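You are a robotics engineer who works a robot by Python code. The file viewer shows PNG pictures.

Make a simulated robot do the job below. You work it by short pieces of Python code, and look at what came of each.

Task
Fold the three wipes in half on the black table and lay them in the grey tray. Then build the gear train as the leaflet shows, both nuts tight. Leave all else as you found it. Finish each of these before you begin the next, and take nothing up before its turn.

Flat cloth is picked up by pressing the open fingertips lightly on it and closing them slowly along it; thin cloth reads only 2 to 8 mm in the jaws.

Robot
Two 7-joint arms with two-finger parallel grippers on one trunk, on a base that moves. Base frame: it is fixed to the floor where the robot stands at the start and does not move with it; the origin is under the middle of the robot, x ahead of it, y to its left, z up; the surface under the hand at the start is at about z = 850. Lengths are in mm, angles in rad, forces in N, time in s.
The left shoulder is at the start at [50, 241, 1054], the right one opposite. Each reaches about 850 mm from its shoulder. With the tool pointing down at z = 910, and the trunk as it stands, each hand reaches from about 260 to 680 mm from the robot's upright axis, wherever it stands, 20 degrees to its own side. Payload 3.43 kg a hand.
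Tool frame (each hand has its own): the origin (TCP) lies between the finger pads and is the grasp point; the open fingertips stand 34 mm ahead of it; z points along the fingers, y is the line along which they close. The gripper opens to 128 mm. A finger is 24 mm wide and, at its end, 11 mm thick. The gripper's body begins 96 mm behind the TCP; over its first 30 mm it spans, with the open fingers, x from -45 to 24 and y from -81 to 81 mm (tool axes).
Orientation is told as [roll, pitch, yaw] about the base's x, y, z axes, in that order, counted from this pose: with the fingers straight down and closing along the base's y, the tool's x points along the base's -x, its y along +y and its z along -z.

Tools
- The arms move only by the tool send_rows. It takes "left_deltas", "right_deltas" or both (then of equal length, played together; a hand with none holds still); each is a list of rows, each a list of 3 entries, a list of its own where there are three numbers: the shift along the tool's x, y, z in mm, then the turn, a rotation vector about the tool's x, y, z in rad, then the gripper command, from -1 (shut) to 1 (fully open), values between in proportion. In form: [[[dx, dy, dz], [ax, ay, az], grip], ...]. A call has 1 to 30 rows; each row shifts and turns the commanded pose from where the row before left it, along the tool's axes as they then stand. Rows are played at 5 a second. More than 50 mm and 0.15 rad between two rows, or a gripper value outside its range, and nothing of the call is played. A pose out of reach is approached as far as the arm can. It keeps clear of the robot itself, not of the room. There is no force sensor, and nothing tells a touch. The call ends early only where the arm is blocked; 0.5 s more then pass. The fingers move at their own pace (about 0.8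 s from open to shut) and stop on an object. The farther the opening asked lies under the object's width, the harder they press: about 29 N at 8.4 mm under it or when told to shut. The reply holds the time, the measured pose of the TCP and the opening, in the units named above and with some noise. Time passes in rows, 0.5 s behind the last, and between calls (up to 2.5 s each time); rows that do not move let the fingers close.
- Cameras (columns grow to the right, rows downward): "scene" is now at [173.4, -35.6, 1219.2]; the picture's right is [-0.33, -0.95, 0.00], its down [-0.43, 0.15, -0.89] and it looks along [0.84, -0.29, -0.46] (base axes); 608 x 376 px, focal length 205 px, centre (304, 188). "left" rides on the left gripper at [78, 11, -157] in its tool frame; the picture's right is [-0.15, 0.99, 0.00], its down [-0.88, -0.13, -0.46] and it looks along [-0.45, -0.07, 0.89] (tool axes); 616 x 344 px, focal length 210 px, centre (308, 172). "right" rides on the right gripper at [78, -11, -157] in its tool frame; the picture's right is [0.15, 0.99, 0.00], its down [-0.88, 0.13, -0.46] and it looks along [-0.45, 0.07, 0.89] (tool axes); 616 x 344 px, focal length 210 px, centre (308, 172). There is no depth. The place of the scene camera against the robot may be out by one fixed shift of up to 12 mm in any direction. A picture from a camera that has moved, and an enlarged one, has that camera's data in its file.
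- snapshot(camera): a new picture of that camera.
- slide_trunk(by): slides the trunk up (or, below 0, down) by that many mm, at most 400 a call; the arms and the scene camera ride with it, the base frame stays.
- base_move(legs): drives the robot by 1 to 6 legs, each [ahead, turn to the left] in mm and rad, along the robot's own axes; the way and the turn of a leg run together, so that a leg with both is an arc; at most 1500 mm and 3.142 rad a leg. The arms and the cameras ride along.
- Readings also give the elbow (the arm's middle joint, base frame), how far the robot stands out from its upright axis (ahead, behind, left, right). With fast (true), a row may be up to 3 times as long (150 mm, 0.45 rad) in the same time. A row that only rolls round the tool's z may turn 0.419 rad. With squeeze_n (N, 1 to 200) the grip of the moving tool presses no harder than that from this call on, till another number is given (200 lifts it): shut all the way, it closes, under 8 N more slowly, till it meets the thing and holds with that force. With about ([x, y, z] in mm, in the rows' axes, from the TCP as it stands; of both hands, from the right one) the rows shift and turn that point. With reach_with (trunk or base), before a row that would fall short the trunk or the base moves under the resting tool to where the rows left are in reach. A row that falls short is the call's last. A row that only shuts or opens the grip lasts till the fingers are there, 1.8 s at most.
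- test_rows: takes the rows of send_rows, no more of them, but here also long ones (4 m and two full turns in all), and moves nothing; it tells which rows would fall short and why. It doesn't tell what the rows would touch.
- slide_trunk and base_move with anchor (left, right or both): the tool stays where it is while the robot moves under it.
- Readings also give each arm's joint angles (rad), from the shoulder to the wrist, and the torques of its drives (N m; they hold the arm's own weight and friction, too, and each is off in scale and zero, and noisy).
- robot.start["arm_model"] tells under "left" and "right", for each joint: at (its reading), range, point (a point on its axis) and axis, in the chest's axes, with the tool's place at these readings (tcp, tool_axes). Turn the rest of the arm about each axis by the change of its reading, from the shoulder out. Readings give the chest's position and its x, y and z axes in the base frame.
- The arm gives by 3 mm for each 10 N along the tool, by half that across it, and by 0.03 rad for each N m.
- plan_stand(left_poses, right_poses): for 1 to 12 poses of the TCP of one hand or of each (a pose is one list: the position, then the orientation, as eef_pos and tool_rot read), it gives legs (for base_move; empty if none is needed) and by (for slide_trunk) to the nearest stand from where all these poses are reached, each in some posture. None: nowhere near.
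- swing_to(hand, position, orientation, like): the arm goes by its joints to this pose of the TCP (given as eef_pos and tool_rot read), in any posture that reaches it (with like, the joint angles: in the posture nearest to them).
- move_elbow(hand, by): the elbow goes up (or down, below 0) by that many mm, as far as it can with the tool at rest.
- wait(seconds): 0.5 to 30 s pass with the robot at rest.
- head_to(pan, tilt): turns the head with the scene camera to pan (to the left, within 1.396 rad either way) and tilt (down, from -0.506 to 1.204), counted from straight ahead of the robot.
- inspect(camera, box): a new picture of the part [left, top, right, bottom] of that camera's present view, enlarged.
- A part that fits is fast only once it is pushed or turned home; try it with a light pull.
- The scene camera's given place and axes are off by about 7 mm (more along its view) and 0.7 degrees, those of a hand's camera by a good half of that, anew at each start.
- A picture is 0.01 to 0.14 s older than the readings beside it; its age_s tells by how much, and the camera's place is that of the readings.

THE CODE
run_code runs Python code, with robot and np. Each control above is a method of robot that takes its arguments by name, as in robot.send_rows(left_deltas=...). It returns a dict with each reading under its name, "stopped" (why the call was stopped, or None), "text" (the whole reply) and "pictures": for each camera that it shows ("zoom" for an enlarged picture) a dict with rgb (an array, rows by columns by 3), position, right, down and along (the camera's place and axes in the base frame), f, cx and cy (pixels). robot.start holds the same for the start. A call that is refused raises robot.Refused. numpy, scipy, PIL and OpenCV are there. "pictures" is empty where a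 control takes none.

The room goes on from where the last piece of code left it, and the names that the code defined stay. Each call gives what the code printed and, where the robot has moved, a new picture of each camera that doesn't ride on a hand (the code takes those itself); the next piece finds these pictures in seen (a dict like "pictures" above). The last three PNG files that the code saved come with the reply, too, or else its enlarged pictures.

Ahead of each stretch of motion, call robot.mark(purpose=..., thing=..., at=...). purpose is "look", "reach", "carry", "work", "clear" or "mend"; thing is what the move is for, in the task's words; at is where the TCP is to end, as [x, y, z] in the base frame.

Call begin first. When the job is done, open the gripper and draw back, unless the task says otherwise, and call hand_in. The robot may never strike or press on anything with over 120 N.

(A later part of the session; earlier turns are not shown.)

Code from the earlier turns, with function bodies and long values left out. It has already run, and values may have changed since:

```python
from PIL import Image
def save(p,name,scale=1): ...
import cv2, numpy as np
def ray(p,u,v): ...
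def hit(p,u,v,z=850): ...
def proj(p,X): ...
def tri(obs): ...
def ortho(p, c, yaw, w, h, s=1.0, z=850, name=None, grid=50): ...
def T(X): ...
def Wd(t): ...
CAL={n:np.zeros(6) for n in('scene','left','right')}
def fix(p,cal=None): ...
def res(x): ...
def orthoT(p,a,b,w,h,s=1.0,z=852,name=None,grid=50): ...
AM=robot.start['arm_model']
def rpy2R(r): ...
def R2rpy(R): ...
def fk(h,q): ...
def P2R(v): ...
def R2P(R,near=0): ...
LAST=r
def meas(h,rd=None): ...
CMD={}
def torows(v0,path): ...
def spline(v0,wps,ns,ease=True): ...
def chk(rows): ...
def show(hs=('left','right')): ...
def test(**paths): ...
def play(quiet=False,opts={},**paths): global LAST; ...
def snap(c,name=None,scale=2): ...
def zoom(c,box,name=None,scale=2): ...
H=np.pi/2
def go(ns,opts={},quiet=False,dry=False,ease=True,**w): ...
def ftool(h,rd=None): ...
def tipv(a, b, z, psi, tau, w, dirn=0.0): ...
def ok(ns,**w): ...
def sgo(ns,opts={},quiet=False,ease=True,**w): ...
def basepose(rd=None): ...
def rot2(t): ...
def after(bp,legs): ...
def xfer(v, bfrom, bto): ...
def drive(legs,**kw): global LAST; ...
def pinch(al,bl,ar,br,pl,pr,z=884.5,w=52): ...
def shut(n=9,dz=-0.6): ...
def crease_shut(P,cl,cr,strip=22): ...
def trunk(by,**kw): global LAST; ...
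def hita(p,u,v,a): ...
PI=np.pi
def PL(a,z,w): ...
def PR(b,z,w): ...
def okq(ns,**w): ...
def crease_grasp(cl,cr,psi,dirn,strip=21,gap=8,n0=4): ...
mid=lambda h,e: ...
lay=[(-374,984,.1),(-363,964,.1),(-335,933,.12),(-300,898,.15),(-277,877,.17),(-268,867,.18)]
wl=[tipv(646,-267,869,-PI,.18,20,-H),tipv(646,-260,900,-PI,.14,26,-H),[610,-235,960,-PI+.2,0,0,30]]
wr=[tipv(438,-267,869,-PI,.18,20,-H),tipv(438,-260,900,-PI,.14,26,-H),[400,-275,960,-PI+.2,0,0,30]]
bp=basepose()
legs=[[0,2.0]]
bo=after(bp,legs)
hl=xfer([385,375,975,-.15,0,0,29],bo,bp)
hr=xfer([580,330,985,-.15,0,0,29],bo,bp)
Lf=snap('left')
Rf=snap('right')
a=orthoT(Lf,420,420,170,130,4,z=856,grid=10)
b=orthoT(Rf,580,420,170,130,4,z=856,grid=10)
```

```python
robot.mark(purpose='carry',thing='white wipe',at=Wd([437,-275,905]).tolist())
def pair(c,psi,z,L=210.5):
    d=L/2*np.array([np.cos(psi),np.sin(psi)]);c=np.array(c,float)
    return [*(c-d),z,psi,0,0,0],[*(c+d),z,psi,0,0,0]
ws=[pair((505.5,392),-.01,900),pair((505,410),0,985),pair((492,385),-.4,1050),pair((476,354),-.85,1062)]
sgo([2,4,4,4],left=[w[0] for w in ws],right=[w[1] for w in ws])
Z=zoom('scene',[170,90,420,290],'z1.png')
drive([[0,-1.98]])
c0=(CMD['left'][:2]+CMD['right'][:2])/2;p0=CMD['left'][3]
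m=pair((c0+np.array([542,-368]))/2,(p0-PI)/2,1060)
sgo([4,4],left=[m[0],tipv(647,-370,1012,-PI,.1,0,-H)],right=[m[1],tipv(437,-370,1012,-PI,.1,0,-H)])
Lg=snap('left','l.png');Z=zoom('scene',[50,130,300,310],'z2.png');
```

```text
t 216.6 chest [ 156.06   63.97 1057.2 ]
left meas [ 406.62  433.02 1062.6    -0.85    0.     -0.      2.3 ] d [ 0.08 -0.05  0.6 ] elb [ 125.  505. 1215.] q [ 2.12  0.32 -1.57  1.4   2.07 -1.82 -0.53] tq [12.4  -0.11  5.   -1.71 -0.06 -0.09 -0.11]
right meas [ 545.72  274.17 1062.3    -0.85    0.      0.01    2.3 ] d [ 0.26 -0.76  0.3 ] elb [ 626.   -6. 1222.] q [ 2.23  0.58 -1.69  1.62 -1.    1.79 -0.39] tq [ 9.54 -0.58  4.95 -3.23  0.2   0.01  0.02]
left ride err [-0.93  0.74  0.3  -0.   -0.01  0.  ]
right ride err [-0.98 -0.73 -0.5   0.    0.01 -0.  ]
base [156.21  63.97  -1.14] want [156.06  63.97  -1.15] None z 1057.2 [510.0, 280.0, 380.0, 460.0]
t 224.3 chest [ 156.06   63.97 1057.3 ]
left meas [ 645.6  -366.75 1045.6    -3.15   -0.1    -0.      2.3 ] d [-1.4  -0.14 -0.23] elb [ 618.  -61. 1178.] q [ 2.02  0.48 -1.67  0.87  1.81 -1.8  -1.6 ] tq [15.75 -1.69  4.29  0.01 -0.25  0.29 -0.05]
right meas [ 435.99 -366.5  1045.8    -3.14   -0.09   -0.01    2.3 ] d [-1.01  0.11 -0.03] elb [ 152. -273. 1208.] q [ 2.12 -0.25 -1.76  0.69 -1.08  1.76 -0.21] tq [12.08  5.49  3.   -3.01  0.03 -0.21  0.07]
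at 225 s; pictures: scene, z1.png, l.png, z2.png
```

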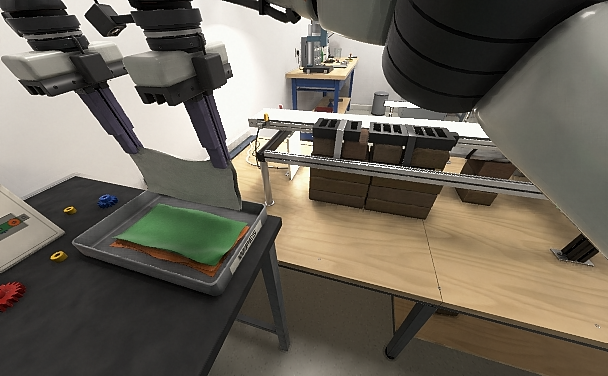

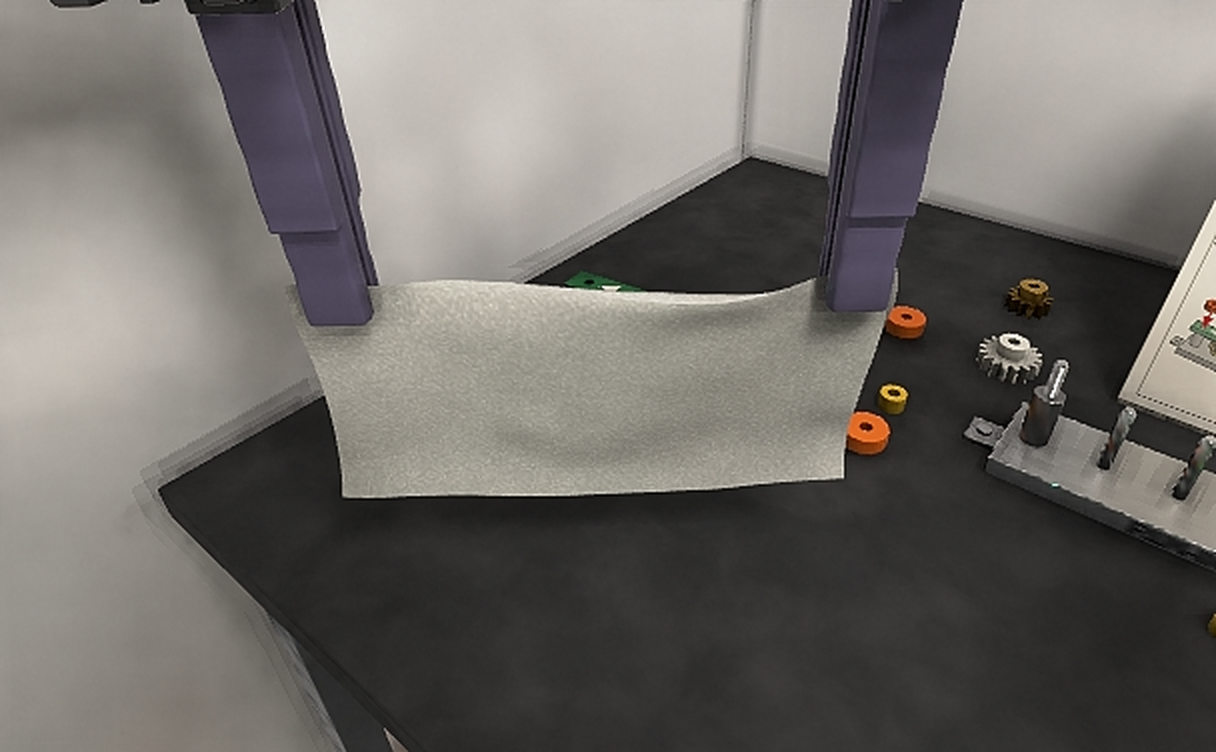

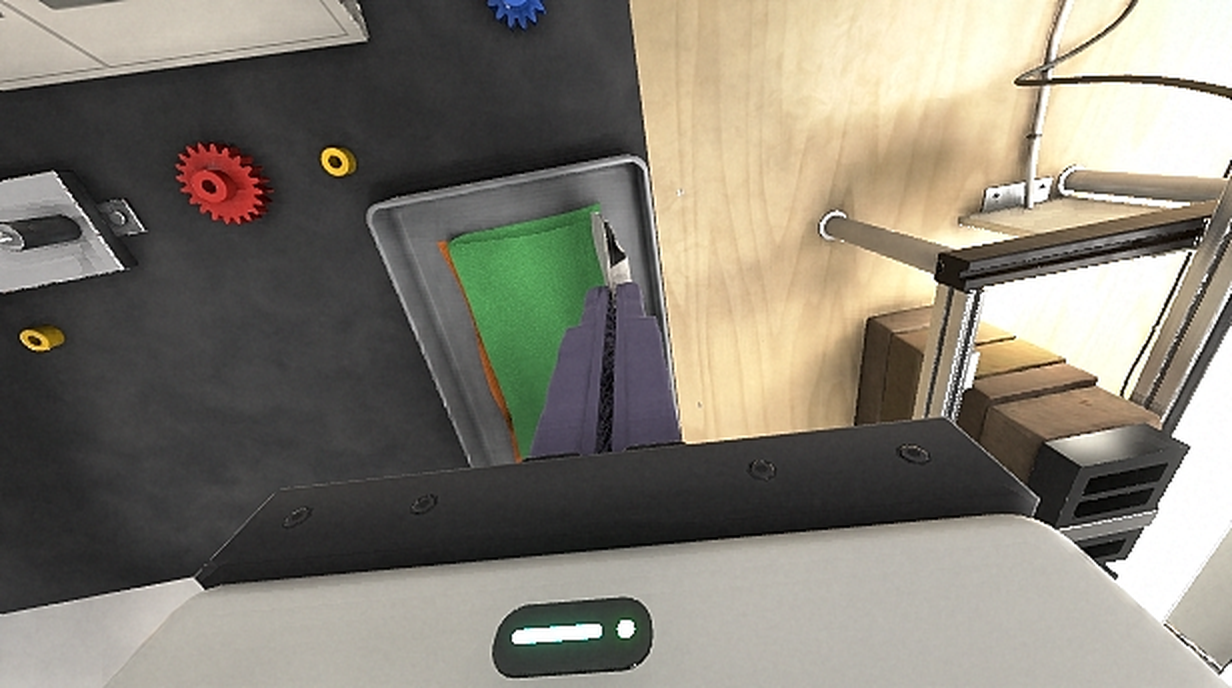

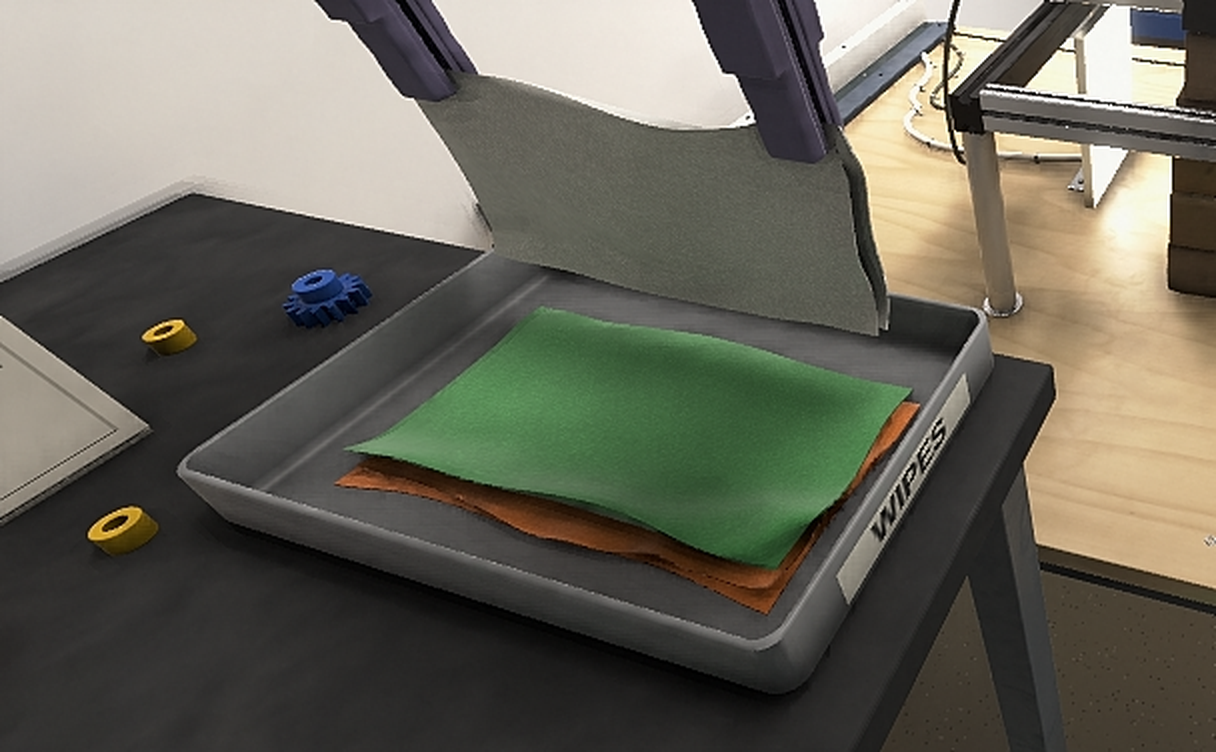

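```python
import inspect as _i
show()
print(CMD)
print(CAL)
```

```text
left meas [ 645.6  -366.75 1045.6    -3.15   -0.1    -0.      2.3 ] d [-1.4  -0.14 -0.23] elb [ 618.  -61. 1178.] q [ 2.02  0.48 -1.67  0.87  1.81 -1.8  -1.6 ] tq [15.75 -1.69  4.29  0.01 -0.25  0.29 -0.05]
right meas [ 435.99 -366.5  1045.8    -3.14   -0.09   -0.01    2.3 ] d [-1.01  0.11 -0.03] elb [ 152. -273. 1208.] q [ 2.12 -0.25 -1.76  0.69 -1.08  1.76 -0.21] tq [12.08  5.49  3.   -3.01  0.03 -0.21  0.07]
{'left': array([ 647.  , -366.61, 1045.83,   -3.14,   -0.1 ,   -0.  ,    0.  ]), 'right': array([ 437.  , -366.61, 1045.83,   -3.14,   -0.1 ,   -0.  ,    0.  ])}
{'scene': array([12.06,  8.19, -7.15,  0.01, -0.01,  0.01]), 'left': array([ 2.96,  3.7 , -3.93, -0.  , -0.02,  0.  ]), 'right': array([-0.98,  2.5 , -0.51,  0.  , -0.  ,  0.01])}
at 225 s; pictures: none, as the robot has not moved
```

```python
lay=[(-374,991,.1),(-363,971,.1),(-336,940,.12),(-302,905,.15),(-279,884,.17),(-270,874,.18)]
robot.mark(purpose='carry',thing='folded white wipe into the grey tray',at=Wd([542,-266,908]).tolist())
sgo([2,2,3,3,2,2],left=[tipv(647,b,z,-PI,t,0,-H) for b,z,t in lay],right=[tipv(437,b,z,-PI,t,0,-H) for b,z,t in lay])
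pl=snap('left','l.png');pr=snap('right','r.png')
```

```text
t 228.2 chest [ 156.06   63.97 1058.  ]
left meas [ 645.53 -265.05  907.4    -3.15   -0.18    0.01    2.3 ] d [-1.47 -1.14 -0.05] elb [ 699.   73. 1111.] q [ 1.89  1.02 -1.74  1.7   1.71 -1.48 -1.33] tq [11.35 -3.01  6.31 -0.29 -0.14  0.15 -0.1 ]
right meas [ 435.45 -263.02  907.5    -3.13   -0.17   -0.      2.3 ] d [-1.55  0.89  0.05] elb [ 147. -288. 1197.] q [ 2.07 -0.21 -1.85  1.34 -1.16  1.39  0.3 ] tq [ 9.94  5.36  4.56 -3.22  0.04 -0.09  0.01]
at 228 s; pictures: scene, l.png, r.png
```

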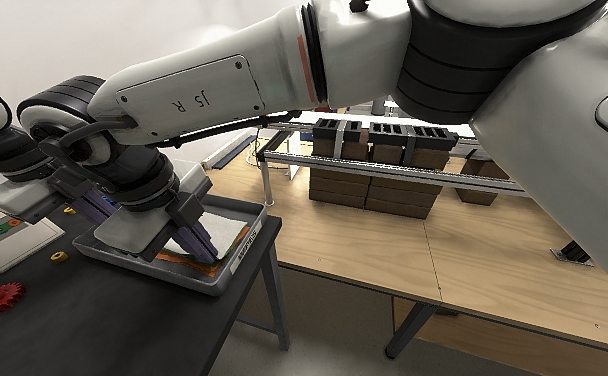

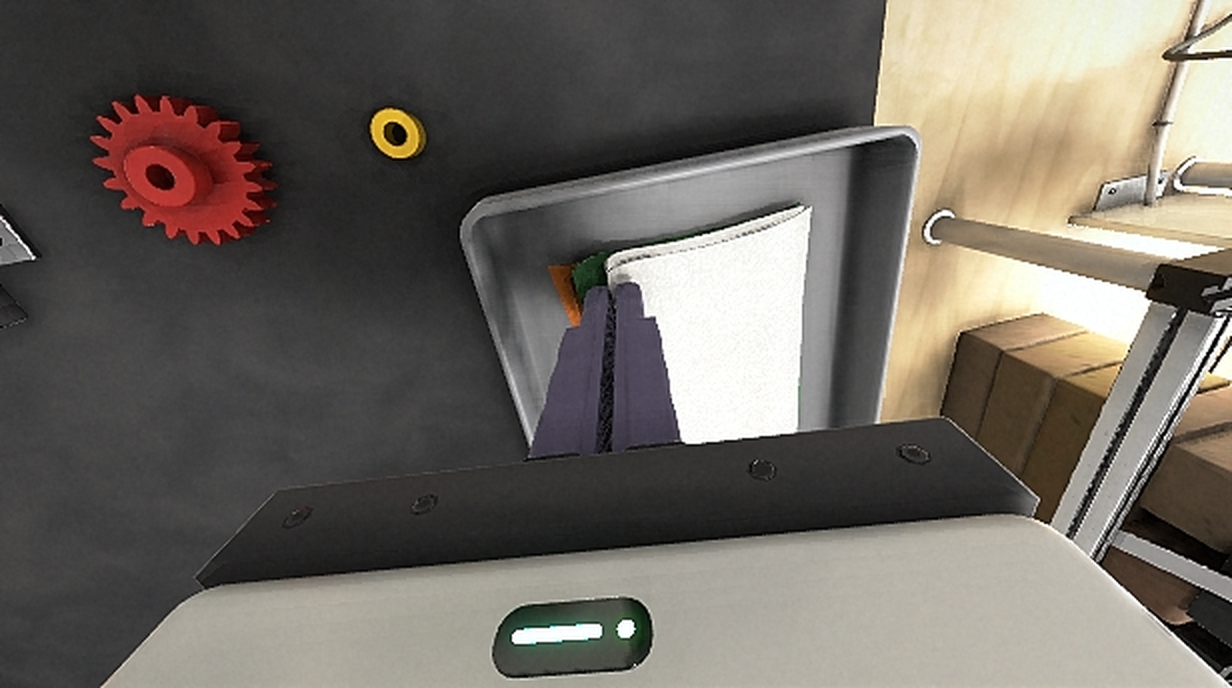

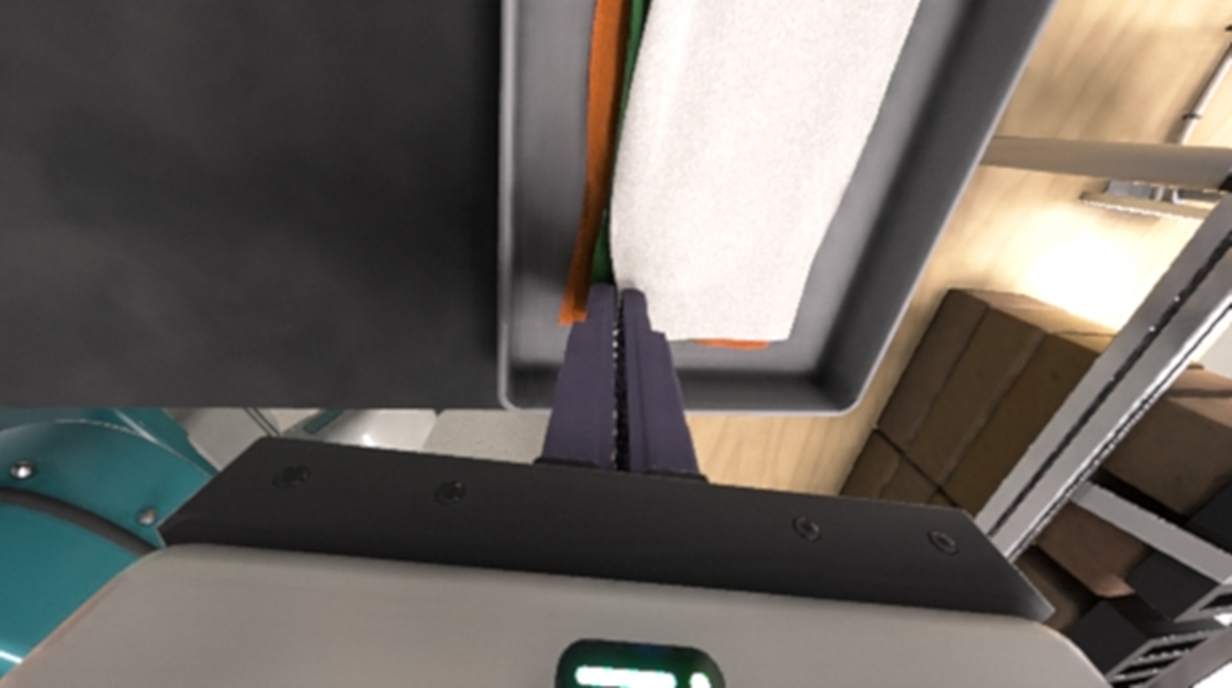

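```python
robot.mark(purpose='clear',thing='white wipe in the tray',at=Wd([542,-250,1000]).tolist())
def rel(a): return [tipv(a,-269,876,-PI,.18,20,-H),tipv(a,-262,912,-PI,.14,26,-H),tipv(a,-250,966,-PI,.05,30,-H)]
sgo([3,3,3],left=rel(647),right=rel(437))
pl=snap('left','l.png');pr=snap('right','r.png')
ps=snap('scene')
zoom('scene',[60,170,300,320],'z.png')
```

```text
t 231.1 chest [ 156.06   63.97 1056.9 ]
left meas [ 645.73 -249.28  999.6    -3.14   -0.05    0.01   30.2 ] d [-1.27 -0.98 -0.36] elb [ 683.   50. 1150.] q [ 2.05  0.9  -1.7   1.51  1.85 -1.78 -1.38] tq [11.41 -3.24  5.7  -0.05 -0.15  0.23  0.  ]
right meas [ 435.08 -247.95 1000.6    -3.14   -0.04   -0.     33.4 ] d [-1.92  0.35  0.64] elb [ 138. -278. 1218.] q [ 2.15 -0.2  -1.69  1.16 -1.    1.6   0.18] tq [10.4   5.48  4.76 -3.28  0.16 -0.12 -0.04]
at 231 s; pictures: scene, l.png, r.png, z.png
```

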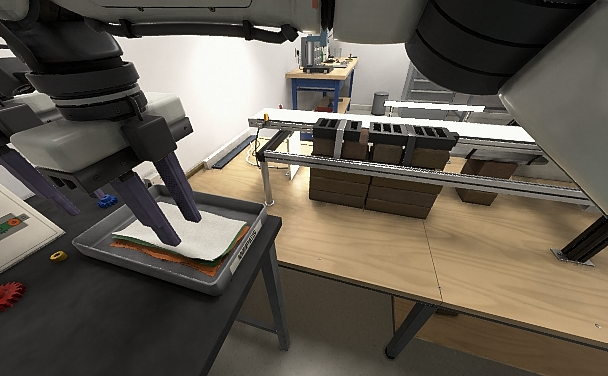

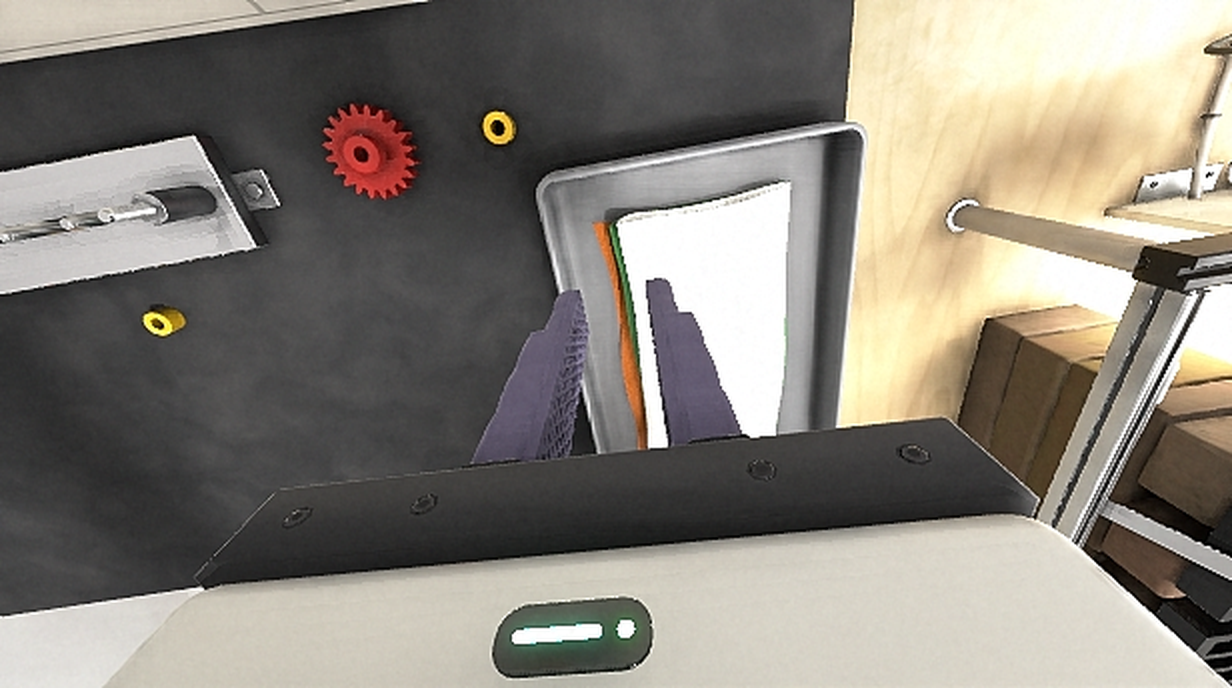

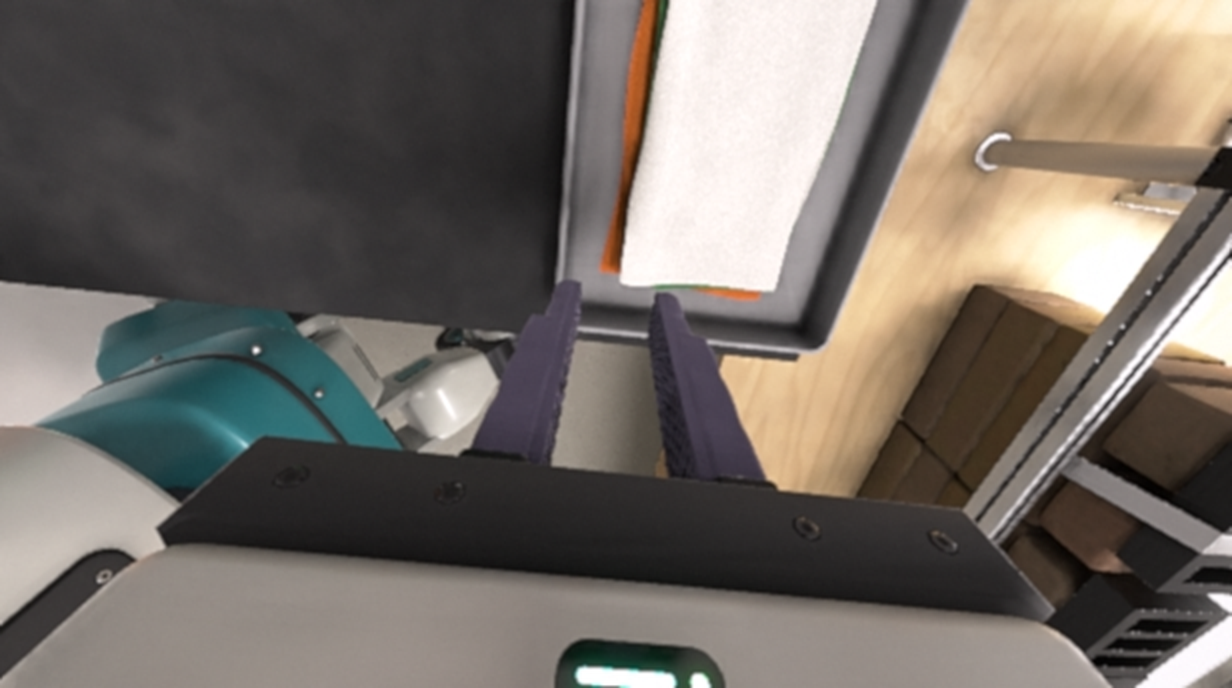

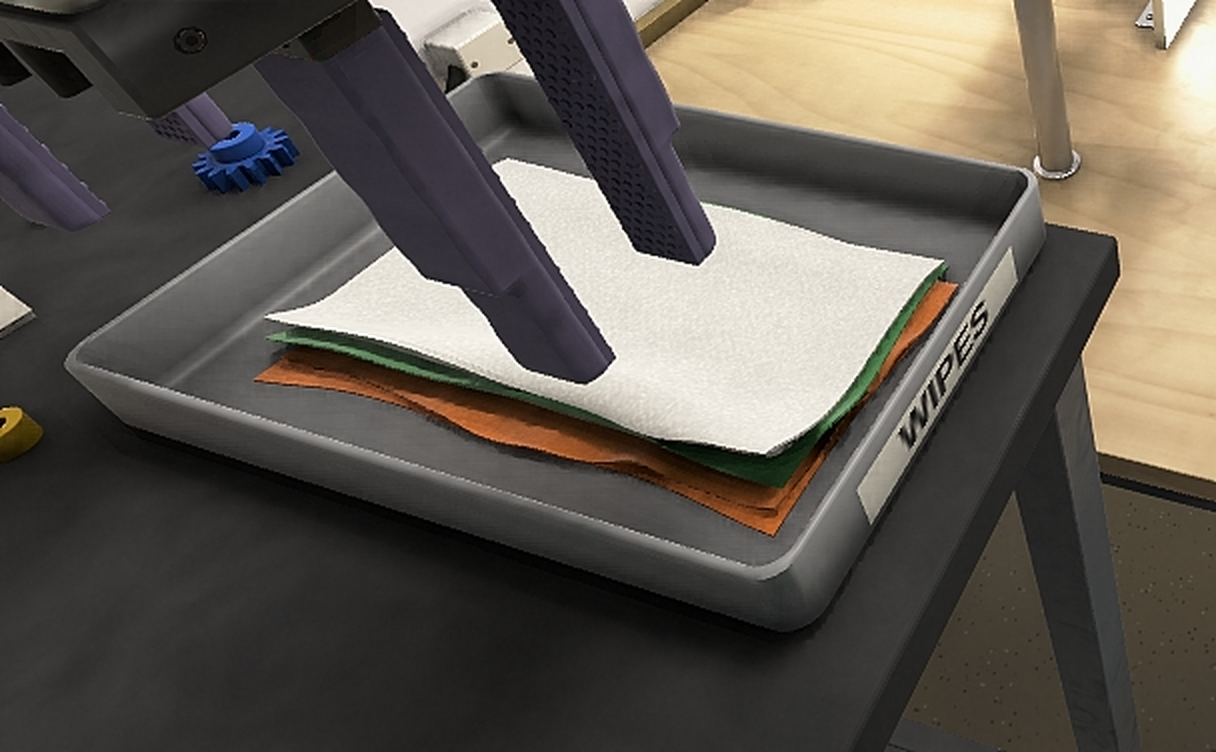

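```python
Z={}
Z['A_red']=zoom('left',[130,35,280,119],'z1.png')
Z['A_jig']=zoom('left',[0,60,150,175],'z2.png')
Z['A_full']=pl
for k in Z: print(k,Z[k]['rgb'].shape,Z[k]['f'],Z[k]['cx'],Z[k]['cy'])
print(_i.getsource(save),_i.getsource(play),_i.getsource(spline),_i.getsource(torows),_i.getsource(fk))
```

```text
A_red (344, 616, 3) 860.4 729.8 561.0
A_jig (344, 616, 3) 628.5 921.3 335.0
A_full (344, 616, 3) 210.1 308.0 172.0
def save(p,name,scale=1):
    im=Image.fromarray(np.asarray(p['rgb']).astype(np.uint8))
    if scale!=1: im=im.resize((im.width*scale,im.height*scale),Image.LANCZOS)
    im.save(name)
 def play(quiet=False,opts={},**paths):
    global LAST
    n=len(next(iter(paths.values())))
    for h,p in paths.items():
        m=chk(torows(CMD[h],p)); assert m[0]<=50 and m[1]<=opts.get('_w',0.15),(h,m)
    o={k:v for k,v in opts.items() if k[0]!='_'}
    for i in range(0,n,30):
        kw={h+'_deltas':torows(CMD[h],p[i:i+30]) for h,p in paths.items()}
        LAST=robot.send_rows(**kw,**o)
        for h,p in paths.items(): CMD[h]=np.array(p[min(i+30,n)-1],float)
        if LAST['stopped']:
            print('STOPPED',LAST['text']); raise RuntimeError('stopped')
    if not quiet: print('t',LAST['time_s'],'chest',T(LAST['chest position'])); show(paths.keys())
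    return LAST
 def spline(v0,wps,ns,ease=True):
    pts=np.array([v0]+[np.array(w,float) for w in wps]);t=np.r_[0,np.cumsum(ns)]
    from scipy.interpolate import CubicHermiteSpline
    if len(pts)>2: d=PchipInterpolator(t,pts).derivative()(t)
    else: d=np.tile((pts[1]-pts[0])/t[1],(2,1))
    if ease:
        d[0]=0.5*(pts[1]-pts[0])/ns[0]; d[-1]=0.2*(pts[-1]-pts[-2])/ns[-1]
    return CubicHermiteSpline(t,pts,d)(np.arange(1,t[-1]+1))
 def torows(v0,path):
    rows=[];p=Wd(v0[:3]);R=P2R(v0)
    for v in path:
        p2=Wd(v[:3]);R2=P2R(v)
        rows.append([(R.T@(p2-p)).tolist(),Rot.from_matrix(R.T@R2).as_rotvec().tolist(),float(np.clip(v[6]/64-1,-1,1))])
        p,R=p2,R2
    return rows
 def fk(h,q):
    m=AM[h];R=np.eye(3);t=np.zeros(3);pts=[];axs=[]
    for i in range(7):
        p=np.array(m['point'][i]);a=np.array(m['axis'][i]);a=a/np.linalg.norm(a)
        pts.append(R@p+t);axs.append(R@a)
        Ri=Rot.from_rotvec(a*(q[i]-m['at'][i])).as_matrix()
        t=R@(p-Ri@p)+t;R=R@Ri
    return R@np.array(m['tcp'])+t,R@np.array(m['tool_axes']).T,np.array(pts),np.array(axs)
at 231 s; pictures: z1.png, z2.png
```

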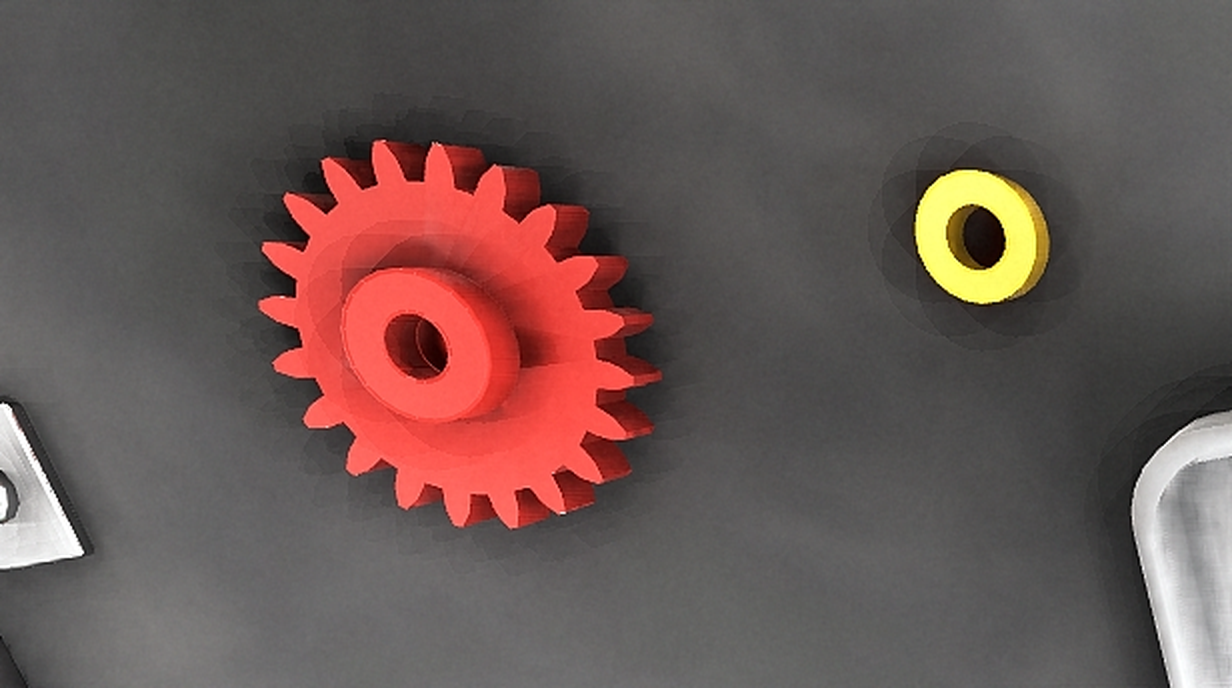

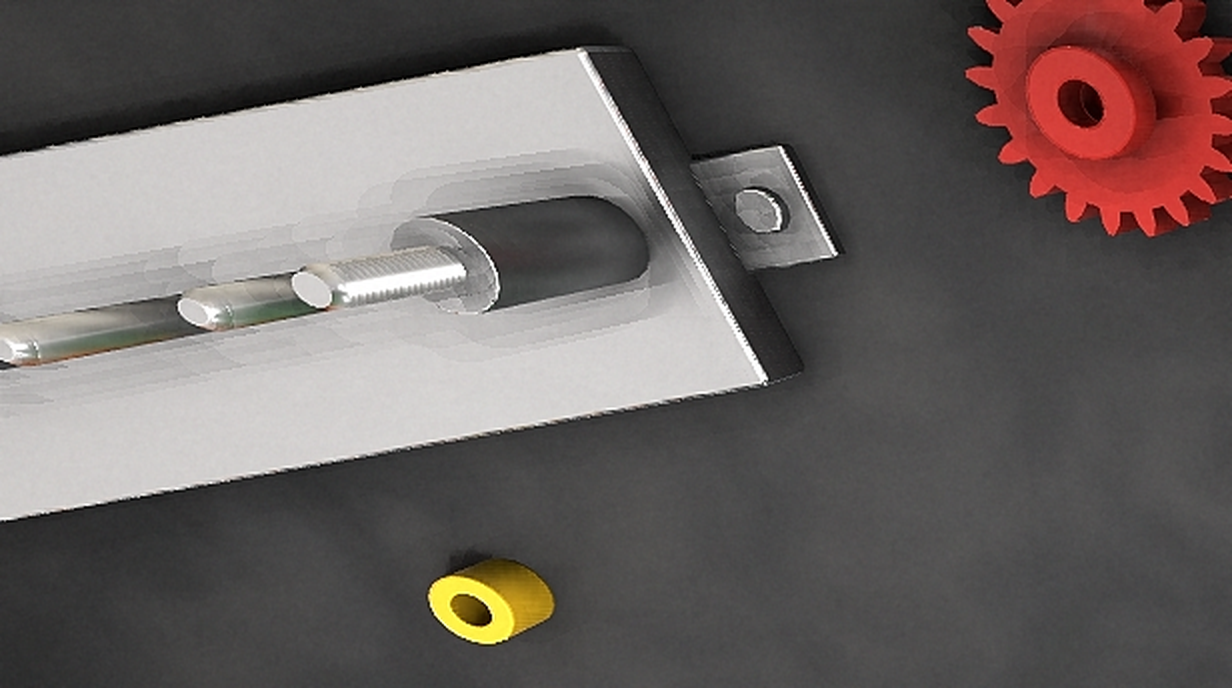

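```python
def TH(p,u,v,z): return T(hit(fix(p),u,v,z))
zj=Z['A_jig'];zr=Z['A_red']
# post top and its foot lie on one vertical: find the height at which a,b agree
for z in (850,862,866,870):
    print(z,'plate corners',TH(zj,585/2,50/2,z).round(1),TH(zj,765/2,382/2,z).round(1))
print('table-level corners',TH(zj,632/2,50/2,850).round(1),TH(zj,803/2,372/2,850).round(1))
for z in (900,905,910,915): print(z,'shoulder centre',TH(zj,446/2,266/2,z).round(1))
for z in (925,930,935,940,945): print(z,'post top',TH(zj,312/2,290/2,z).round(1),'pin top',TH(zj,196/2,311/2,z).round(1),TH(zj,5/2,351/2,z).round(1))
print('post foot',TH(zj,600/2,243/2,866).round(1))
print(LAST['stands out'])
for h in ('left','right'): print(AM[h]['range'])
```

```text
850 plate corners [758.1   0.7 850. ] [685.4   1.7 850. ]
862 plate corners [756.7  -9.1 862. ] [686.7  -8.1 862. ]
866 plate corners [756.3 -12.4 866. ] [687.2 -11.4 866. ]
870 plate corners [755.8 -15.6 870. ] [687.7 -14.7 870. ]
table-level corners [756.6  -9.  850. ] [686.1  -8.3 850. ]
900 shoulder centre [722.    7.6 900. ]
905 shoulder centre [721.9   2.6 905. ]
910 shoulder centre [721.9  -2.4 910. ]
915 shoulder centre [721.9  -7.4 915. ]
925 post top [721.9   7.4 925. ] pin top [721.9  29.1 925. ] [721.   65.9 925. ]
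930 post top [721.9   1.9 930. ] pin top [721.9  23.1 930. ] [721.   59.2 930. ]
935 post top [721.9  -3.6 935. ] pin top [721.8  17.2 935. ] [721.   52.4 935. ]
940 post top [721.9  -9.1 940. ] pin top [721.8  11.2 940. ] [721.   45.7 940. ]
945 post top [721.9 -14.6 945. ] pin top [721.8   5.2 945. ] [721.   38.9 945. ]
post foot [721.1   6.8 866. ]
[560.0, 280.0, 540.0, 300.0]
[[-1.15192, 2.96706], [-0.40143, 2.56563], [-2.56563, 2.56563], [0.03491, 2.51327], [-2.86234, 2.86234], [-2.00713, 2.00713], [-3.00197, 3.00197]]
[[-1.15192, 2.96706], [-0.40143, 2.56563], [-2.56563, 2.56563], [0.03491, 2.51327], [-2.86234, 2.86234], [-2.00713, 2.00713], [-3.00197, 3.00197]]
at 231 s; pictures: none, as the robot has not moved
```

```python
bp=basepose();legs=[[0,0.84],[22,0.30]]
b1=after(bp,legs);print(bp,b1,xfer(CMD['left'],bp,b1),xfer(CMD['right'],bp,b1))
robot.mark(purpose='reach',thing='yellow spacers by the jig',at=Wd(xfer(CMD['left'],bp,b1)[:3]).tolist())
drive(legs)
robot.head_to(pan=0.0,tilt=0.55)
LAST=robot.wait(seconds=0.5) if False else LAST
show()
ps=snap('scene','s.png');pl=snap('left','l.png');pr=snap('right','r.png')
```

```text
[156.06  63.97  -1.14] [177.75  60.78   0.  ] [666.5  376.45 999.96  -2.    -0.02  -0.05  30.  ] [578.81 185.64 999.96  -2.    -0.02  -0.05  30.  ]
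left ride err [-0.01 -1.28 -0.26 -0.   -0.01 -0.  ]
right ride err [-0.53 -1.02  0.84  0.    0.    0.01]
base [178.34  60.05  -0.  ] want [177.75  60.78   0.  ] None z 1056.9 [560.0, 280.0, 540.0, 300.0]
left meas [669.46 370.74 999.7   -2.01  -0.03  -0.05  30.2 ] d [0. 0. 0.] elb [ 414.  532. 1150.] q [ 2.05  0.91 -1.69  1.51  1.85 -1.78 -1.38] tq [11.54 -3.61  5.57 -0.66 -0.19  0.    0.01]
right meas [ 579.81  180.86 1000.8    -2.     -0.02   -0.04   30.4 ] d [-0.53 -1.02  0.84] elb [ 481. -100. 1218.] q [ 2.15 -0.2  -1.69  1.15 -1.    1.6   0.18] tq [10.08  5.91  4.38 -2.81  0.11 -0.29  0.  ]
at 236 s; pictures: scene, s.png, l.png, r.png
```

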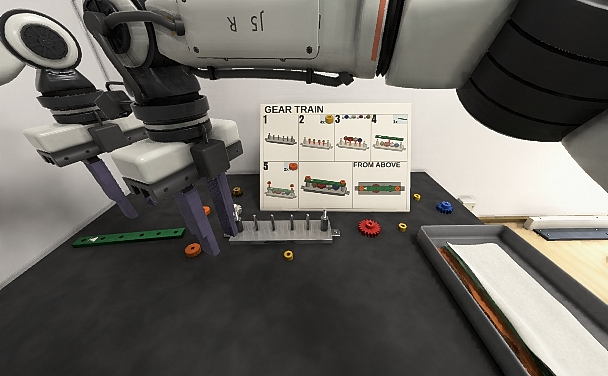

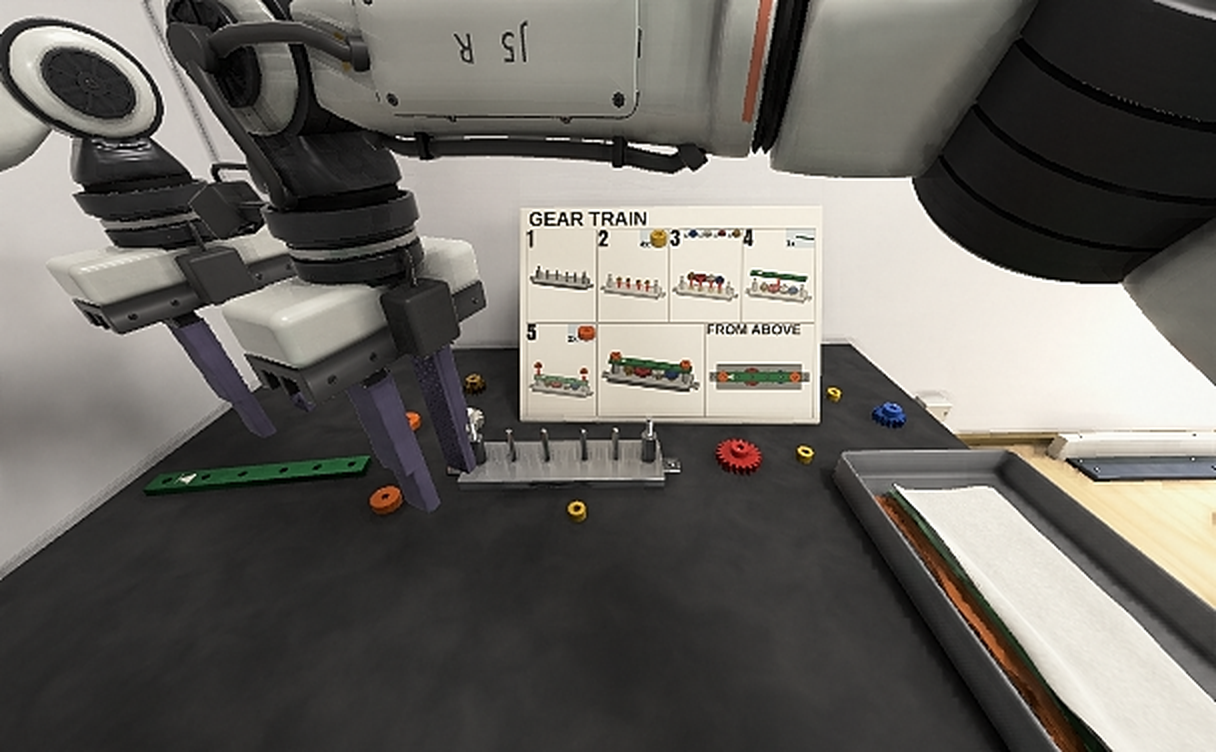

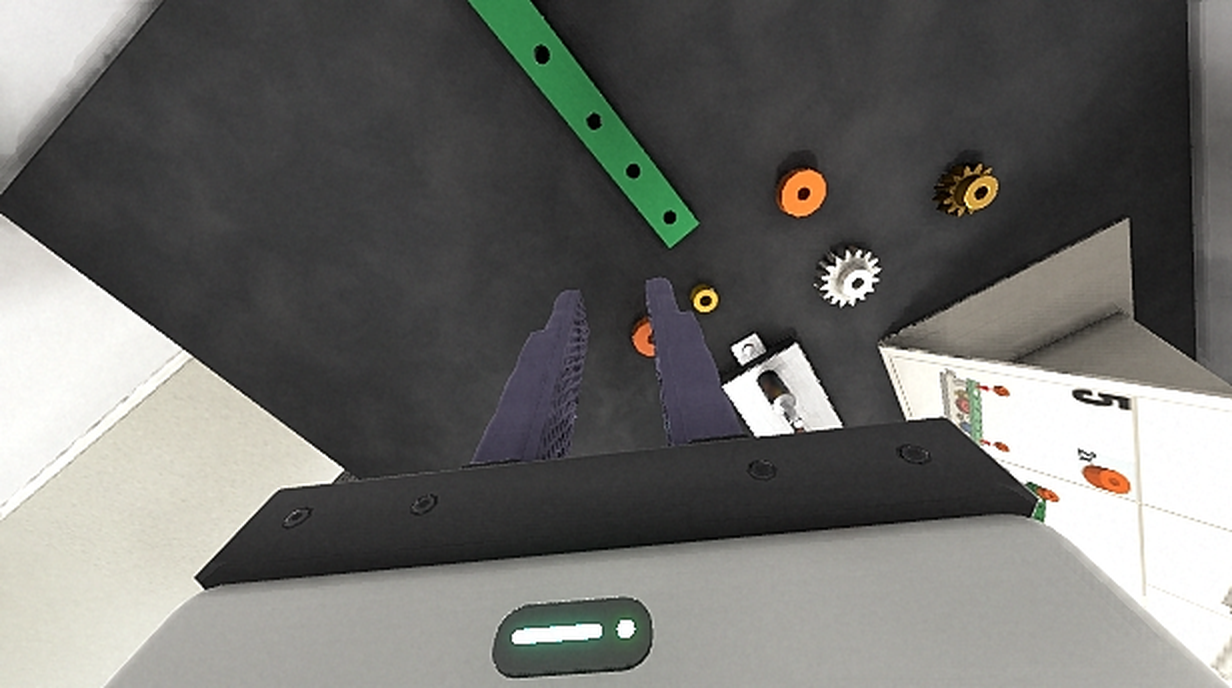

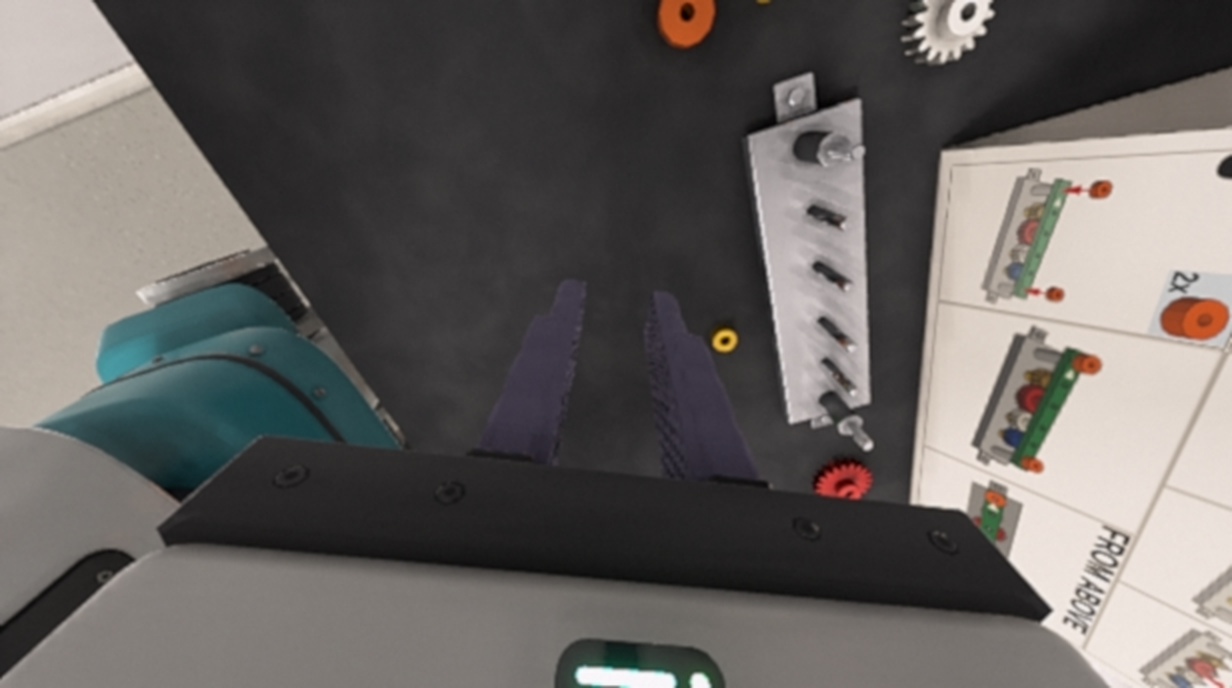

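```python
Z['B_s']=ps;Z['B_l']=pl;Z['B_r']=pr
zoom('scene',[255,100,415,165],'z1.png')
zoom('scene',[255,155,415,215],'z2.png')
Z['B_sjig']=zoom('scene',[222,195,345,270],'z3.png')
```

```text
at 236 s; pictures: z1.png, z2.png, z3.png
```

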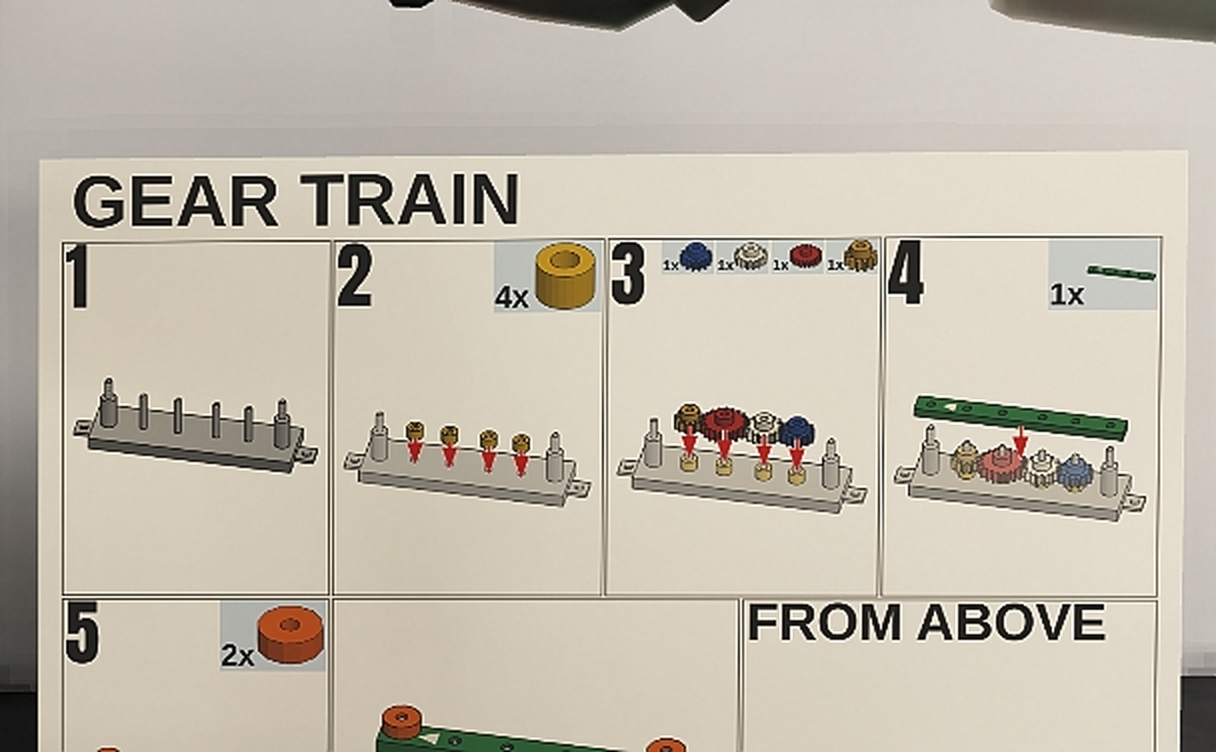

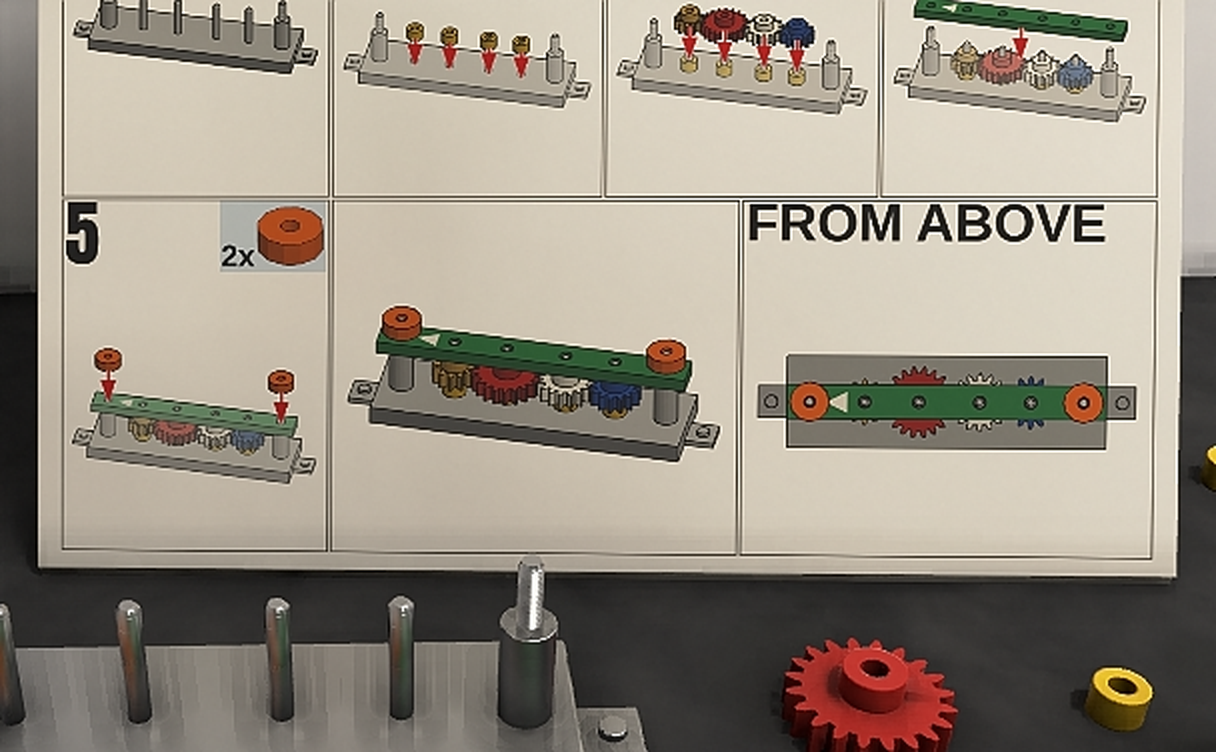

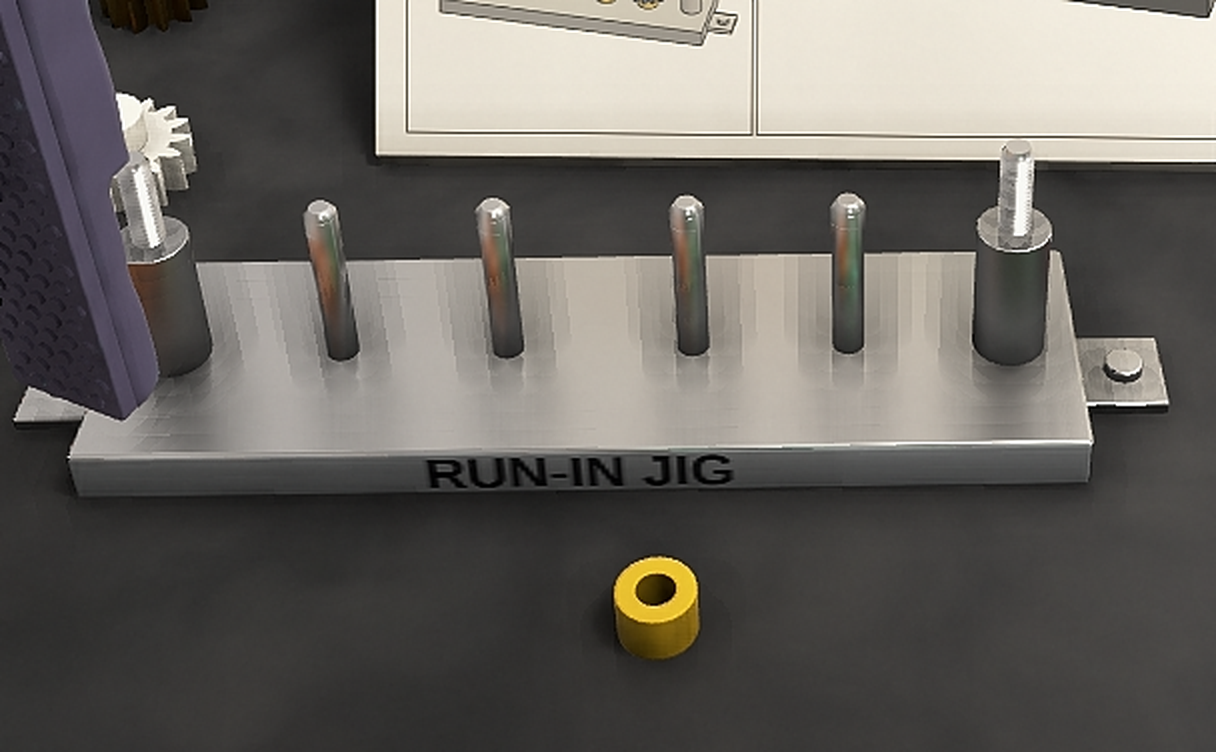

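```python
from scipy.ndimage import map_coordinates, gaussian_filter
from scipy.optimize import least_squares, minimize
RTm=np.stack([Wd([1,0,0])-Wd([0,0,0]),Wd([0,1,0])-Wd([0,0,0]),[0,0,1]],1)
def WW(P): return np.asarray(P,float)@RTm.T+Wd([0,0,0])
CUR={}
def look(c,X,half=None,name=None,zm=6):
    # enlarged picture centred on table point X
    if c not in CUR or CUR[c][0]!=LAST['time_s']: CUR[c]=(LAST['time_s'],snap(c))
    p=CUR[c][1];u,v=proj(fix(p),WW(X));Hh,Ww=p['rgb'].shape[:2]
    w=Ww/zm;h=Hh/zm
    u=np.clip(u,w/2,Ww-w/2);v=np.clip(v,h/2,Hh-h/2)
    z=zoom(c,[u-w/2,v-h/2,u+w/2,v+h/2],name);z['t']=LAST['time_s']
    return z
def rect(p,X,half,s=16,cal=None):
    # picture laid on the level plane through X; rows = -a, cols = -b
    n=int(2*half*s);g=(np.arange(n)-(n-1)/2)/s
    A,B=np.meshgrid(X[0]-g,X[1]-g,indexing='ij')
    uv=proj(fix(p,cal),WW(np.stack([A,B,np.full_like(A,X[2])],-1)))
    return cv2.remap(np.asarray(p['rgb']).astype(np.uint8),(uv[...,0]-.5).astype(np.float32),(uv[...,1]-.5).astype(np.float32),cv2.INTER_CUBIC)
def sheet(ims,name,cols=4,size=300):
    ims=[cv2.resize(i,(size,size),interpolation=cv2.INTER_AREA if i.shape[0]>size else cv2.INTER_CUBIC) for i in ims]
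    while len(ims)%cols: ims.append(np.zeros_like(ims[0]))
    Image.fromarray(np.vstack([np.hstack(ims[i:i+cols]) for i in range(0,len(ims),cols)])).save(name)
G={'S2':TH(pl,705/2,300/2,862),'N2':TH(pl,804/2,193/2,862),'white':TH(pl,857/2,283/2,874),'brass':TH(pl,982/2,192/2,874),'N1':TH(pr,686/2,13/2,862),'S1':TH(pr,725/2,341/2,862),
   'S3':TH(Z['A_full'],497/2,128/2,862),'red':TH(Z['A_full'],361/2,155/2,874),'S4':TH(ps,834/2,392/2,862),'blue':TH(ps,889/2,405/2,874),
   'h6':TH(pl,670/2,217/2,858),'h5':TH(pl,633/2,171/2,858),'h4':TH(pl,594/2,121/2,858),'h3':TH(pl,542/2,54/2,858)}
for k in G: print(k,G[k].round(1))
print('scene S1,S3,red',TH(ps,577/2,507/2,862),TH(ps,806/2,451/2,862),TH(ps,739/2,443/2,874))
ims=[]
for k in ('S2','N2','white','brass','h6','h5'):
    Z['B_l_'+k]=look('left',G[k]);ims.append(rect(Z['B_l_'+k],G[k],25))
for k in ('S1','N1'):
    Z['B_r_'+k]=look('right',G[k]);ims.append(rect(Z['B_r_'+k],G[k],25))
sheet(ims,'o.png')
Z['B_r_jigL']=look('right',[722,180,895],name='z1.png',zm=4)
Z['B_r_jigR']=look('right',[722,60,895],name='z2.png',zm=4)
```

```text
S2 [707.6 296.  862. ]
N2 [802.2 325.9 862. ]
white [806.6 248.5 874. ]
brass [899.5 261.9 874. ]
N1 [661.9 298.  862. ]
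S1 [645.5  82.3 862. ]
S3 [ 732.4 -193.3  862. ]
red [ 730.6 -109.8  874. ]
S4 [ 873.3 -298.5  862. ]
blue [ 819.9 -347.5  874. ]
h6 [717.3 363.9 858. ]
h5 [712.1 404.1 858. ]
h4 [707.6 443.1 858. ]
h3 [702.4 489.5 858. ]
scene S1,S3,red [653.95  84.77 862.  ] [ 739.23 -199.23  862.  ] [ 742.19 -113.76  874.  ]
at 236 s; pictures: o.png, z1.png, z2.png
```

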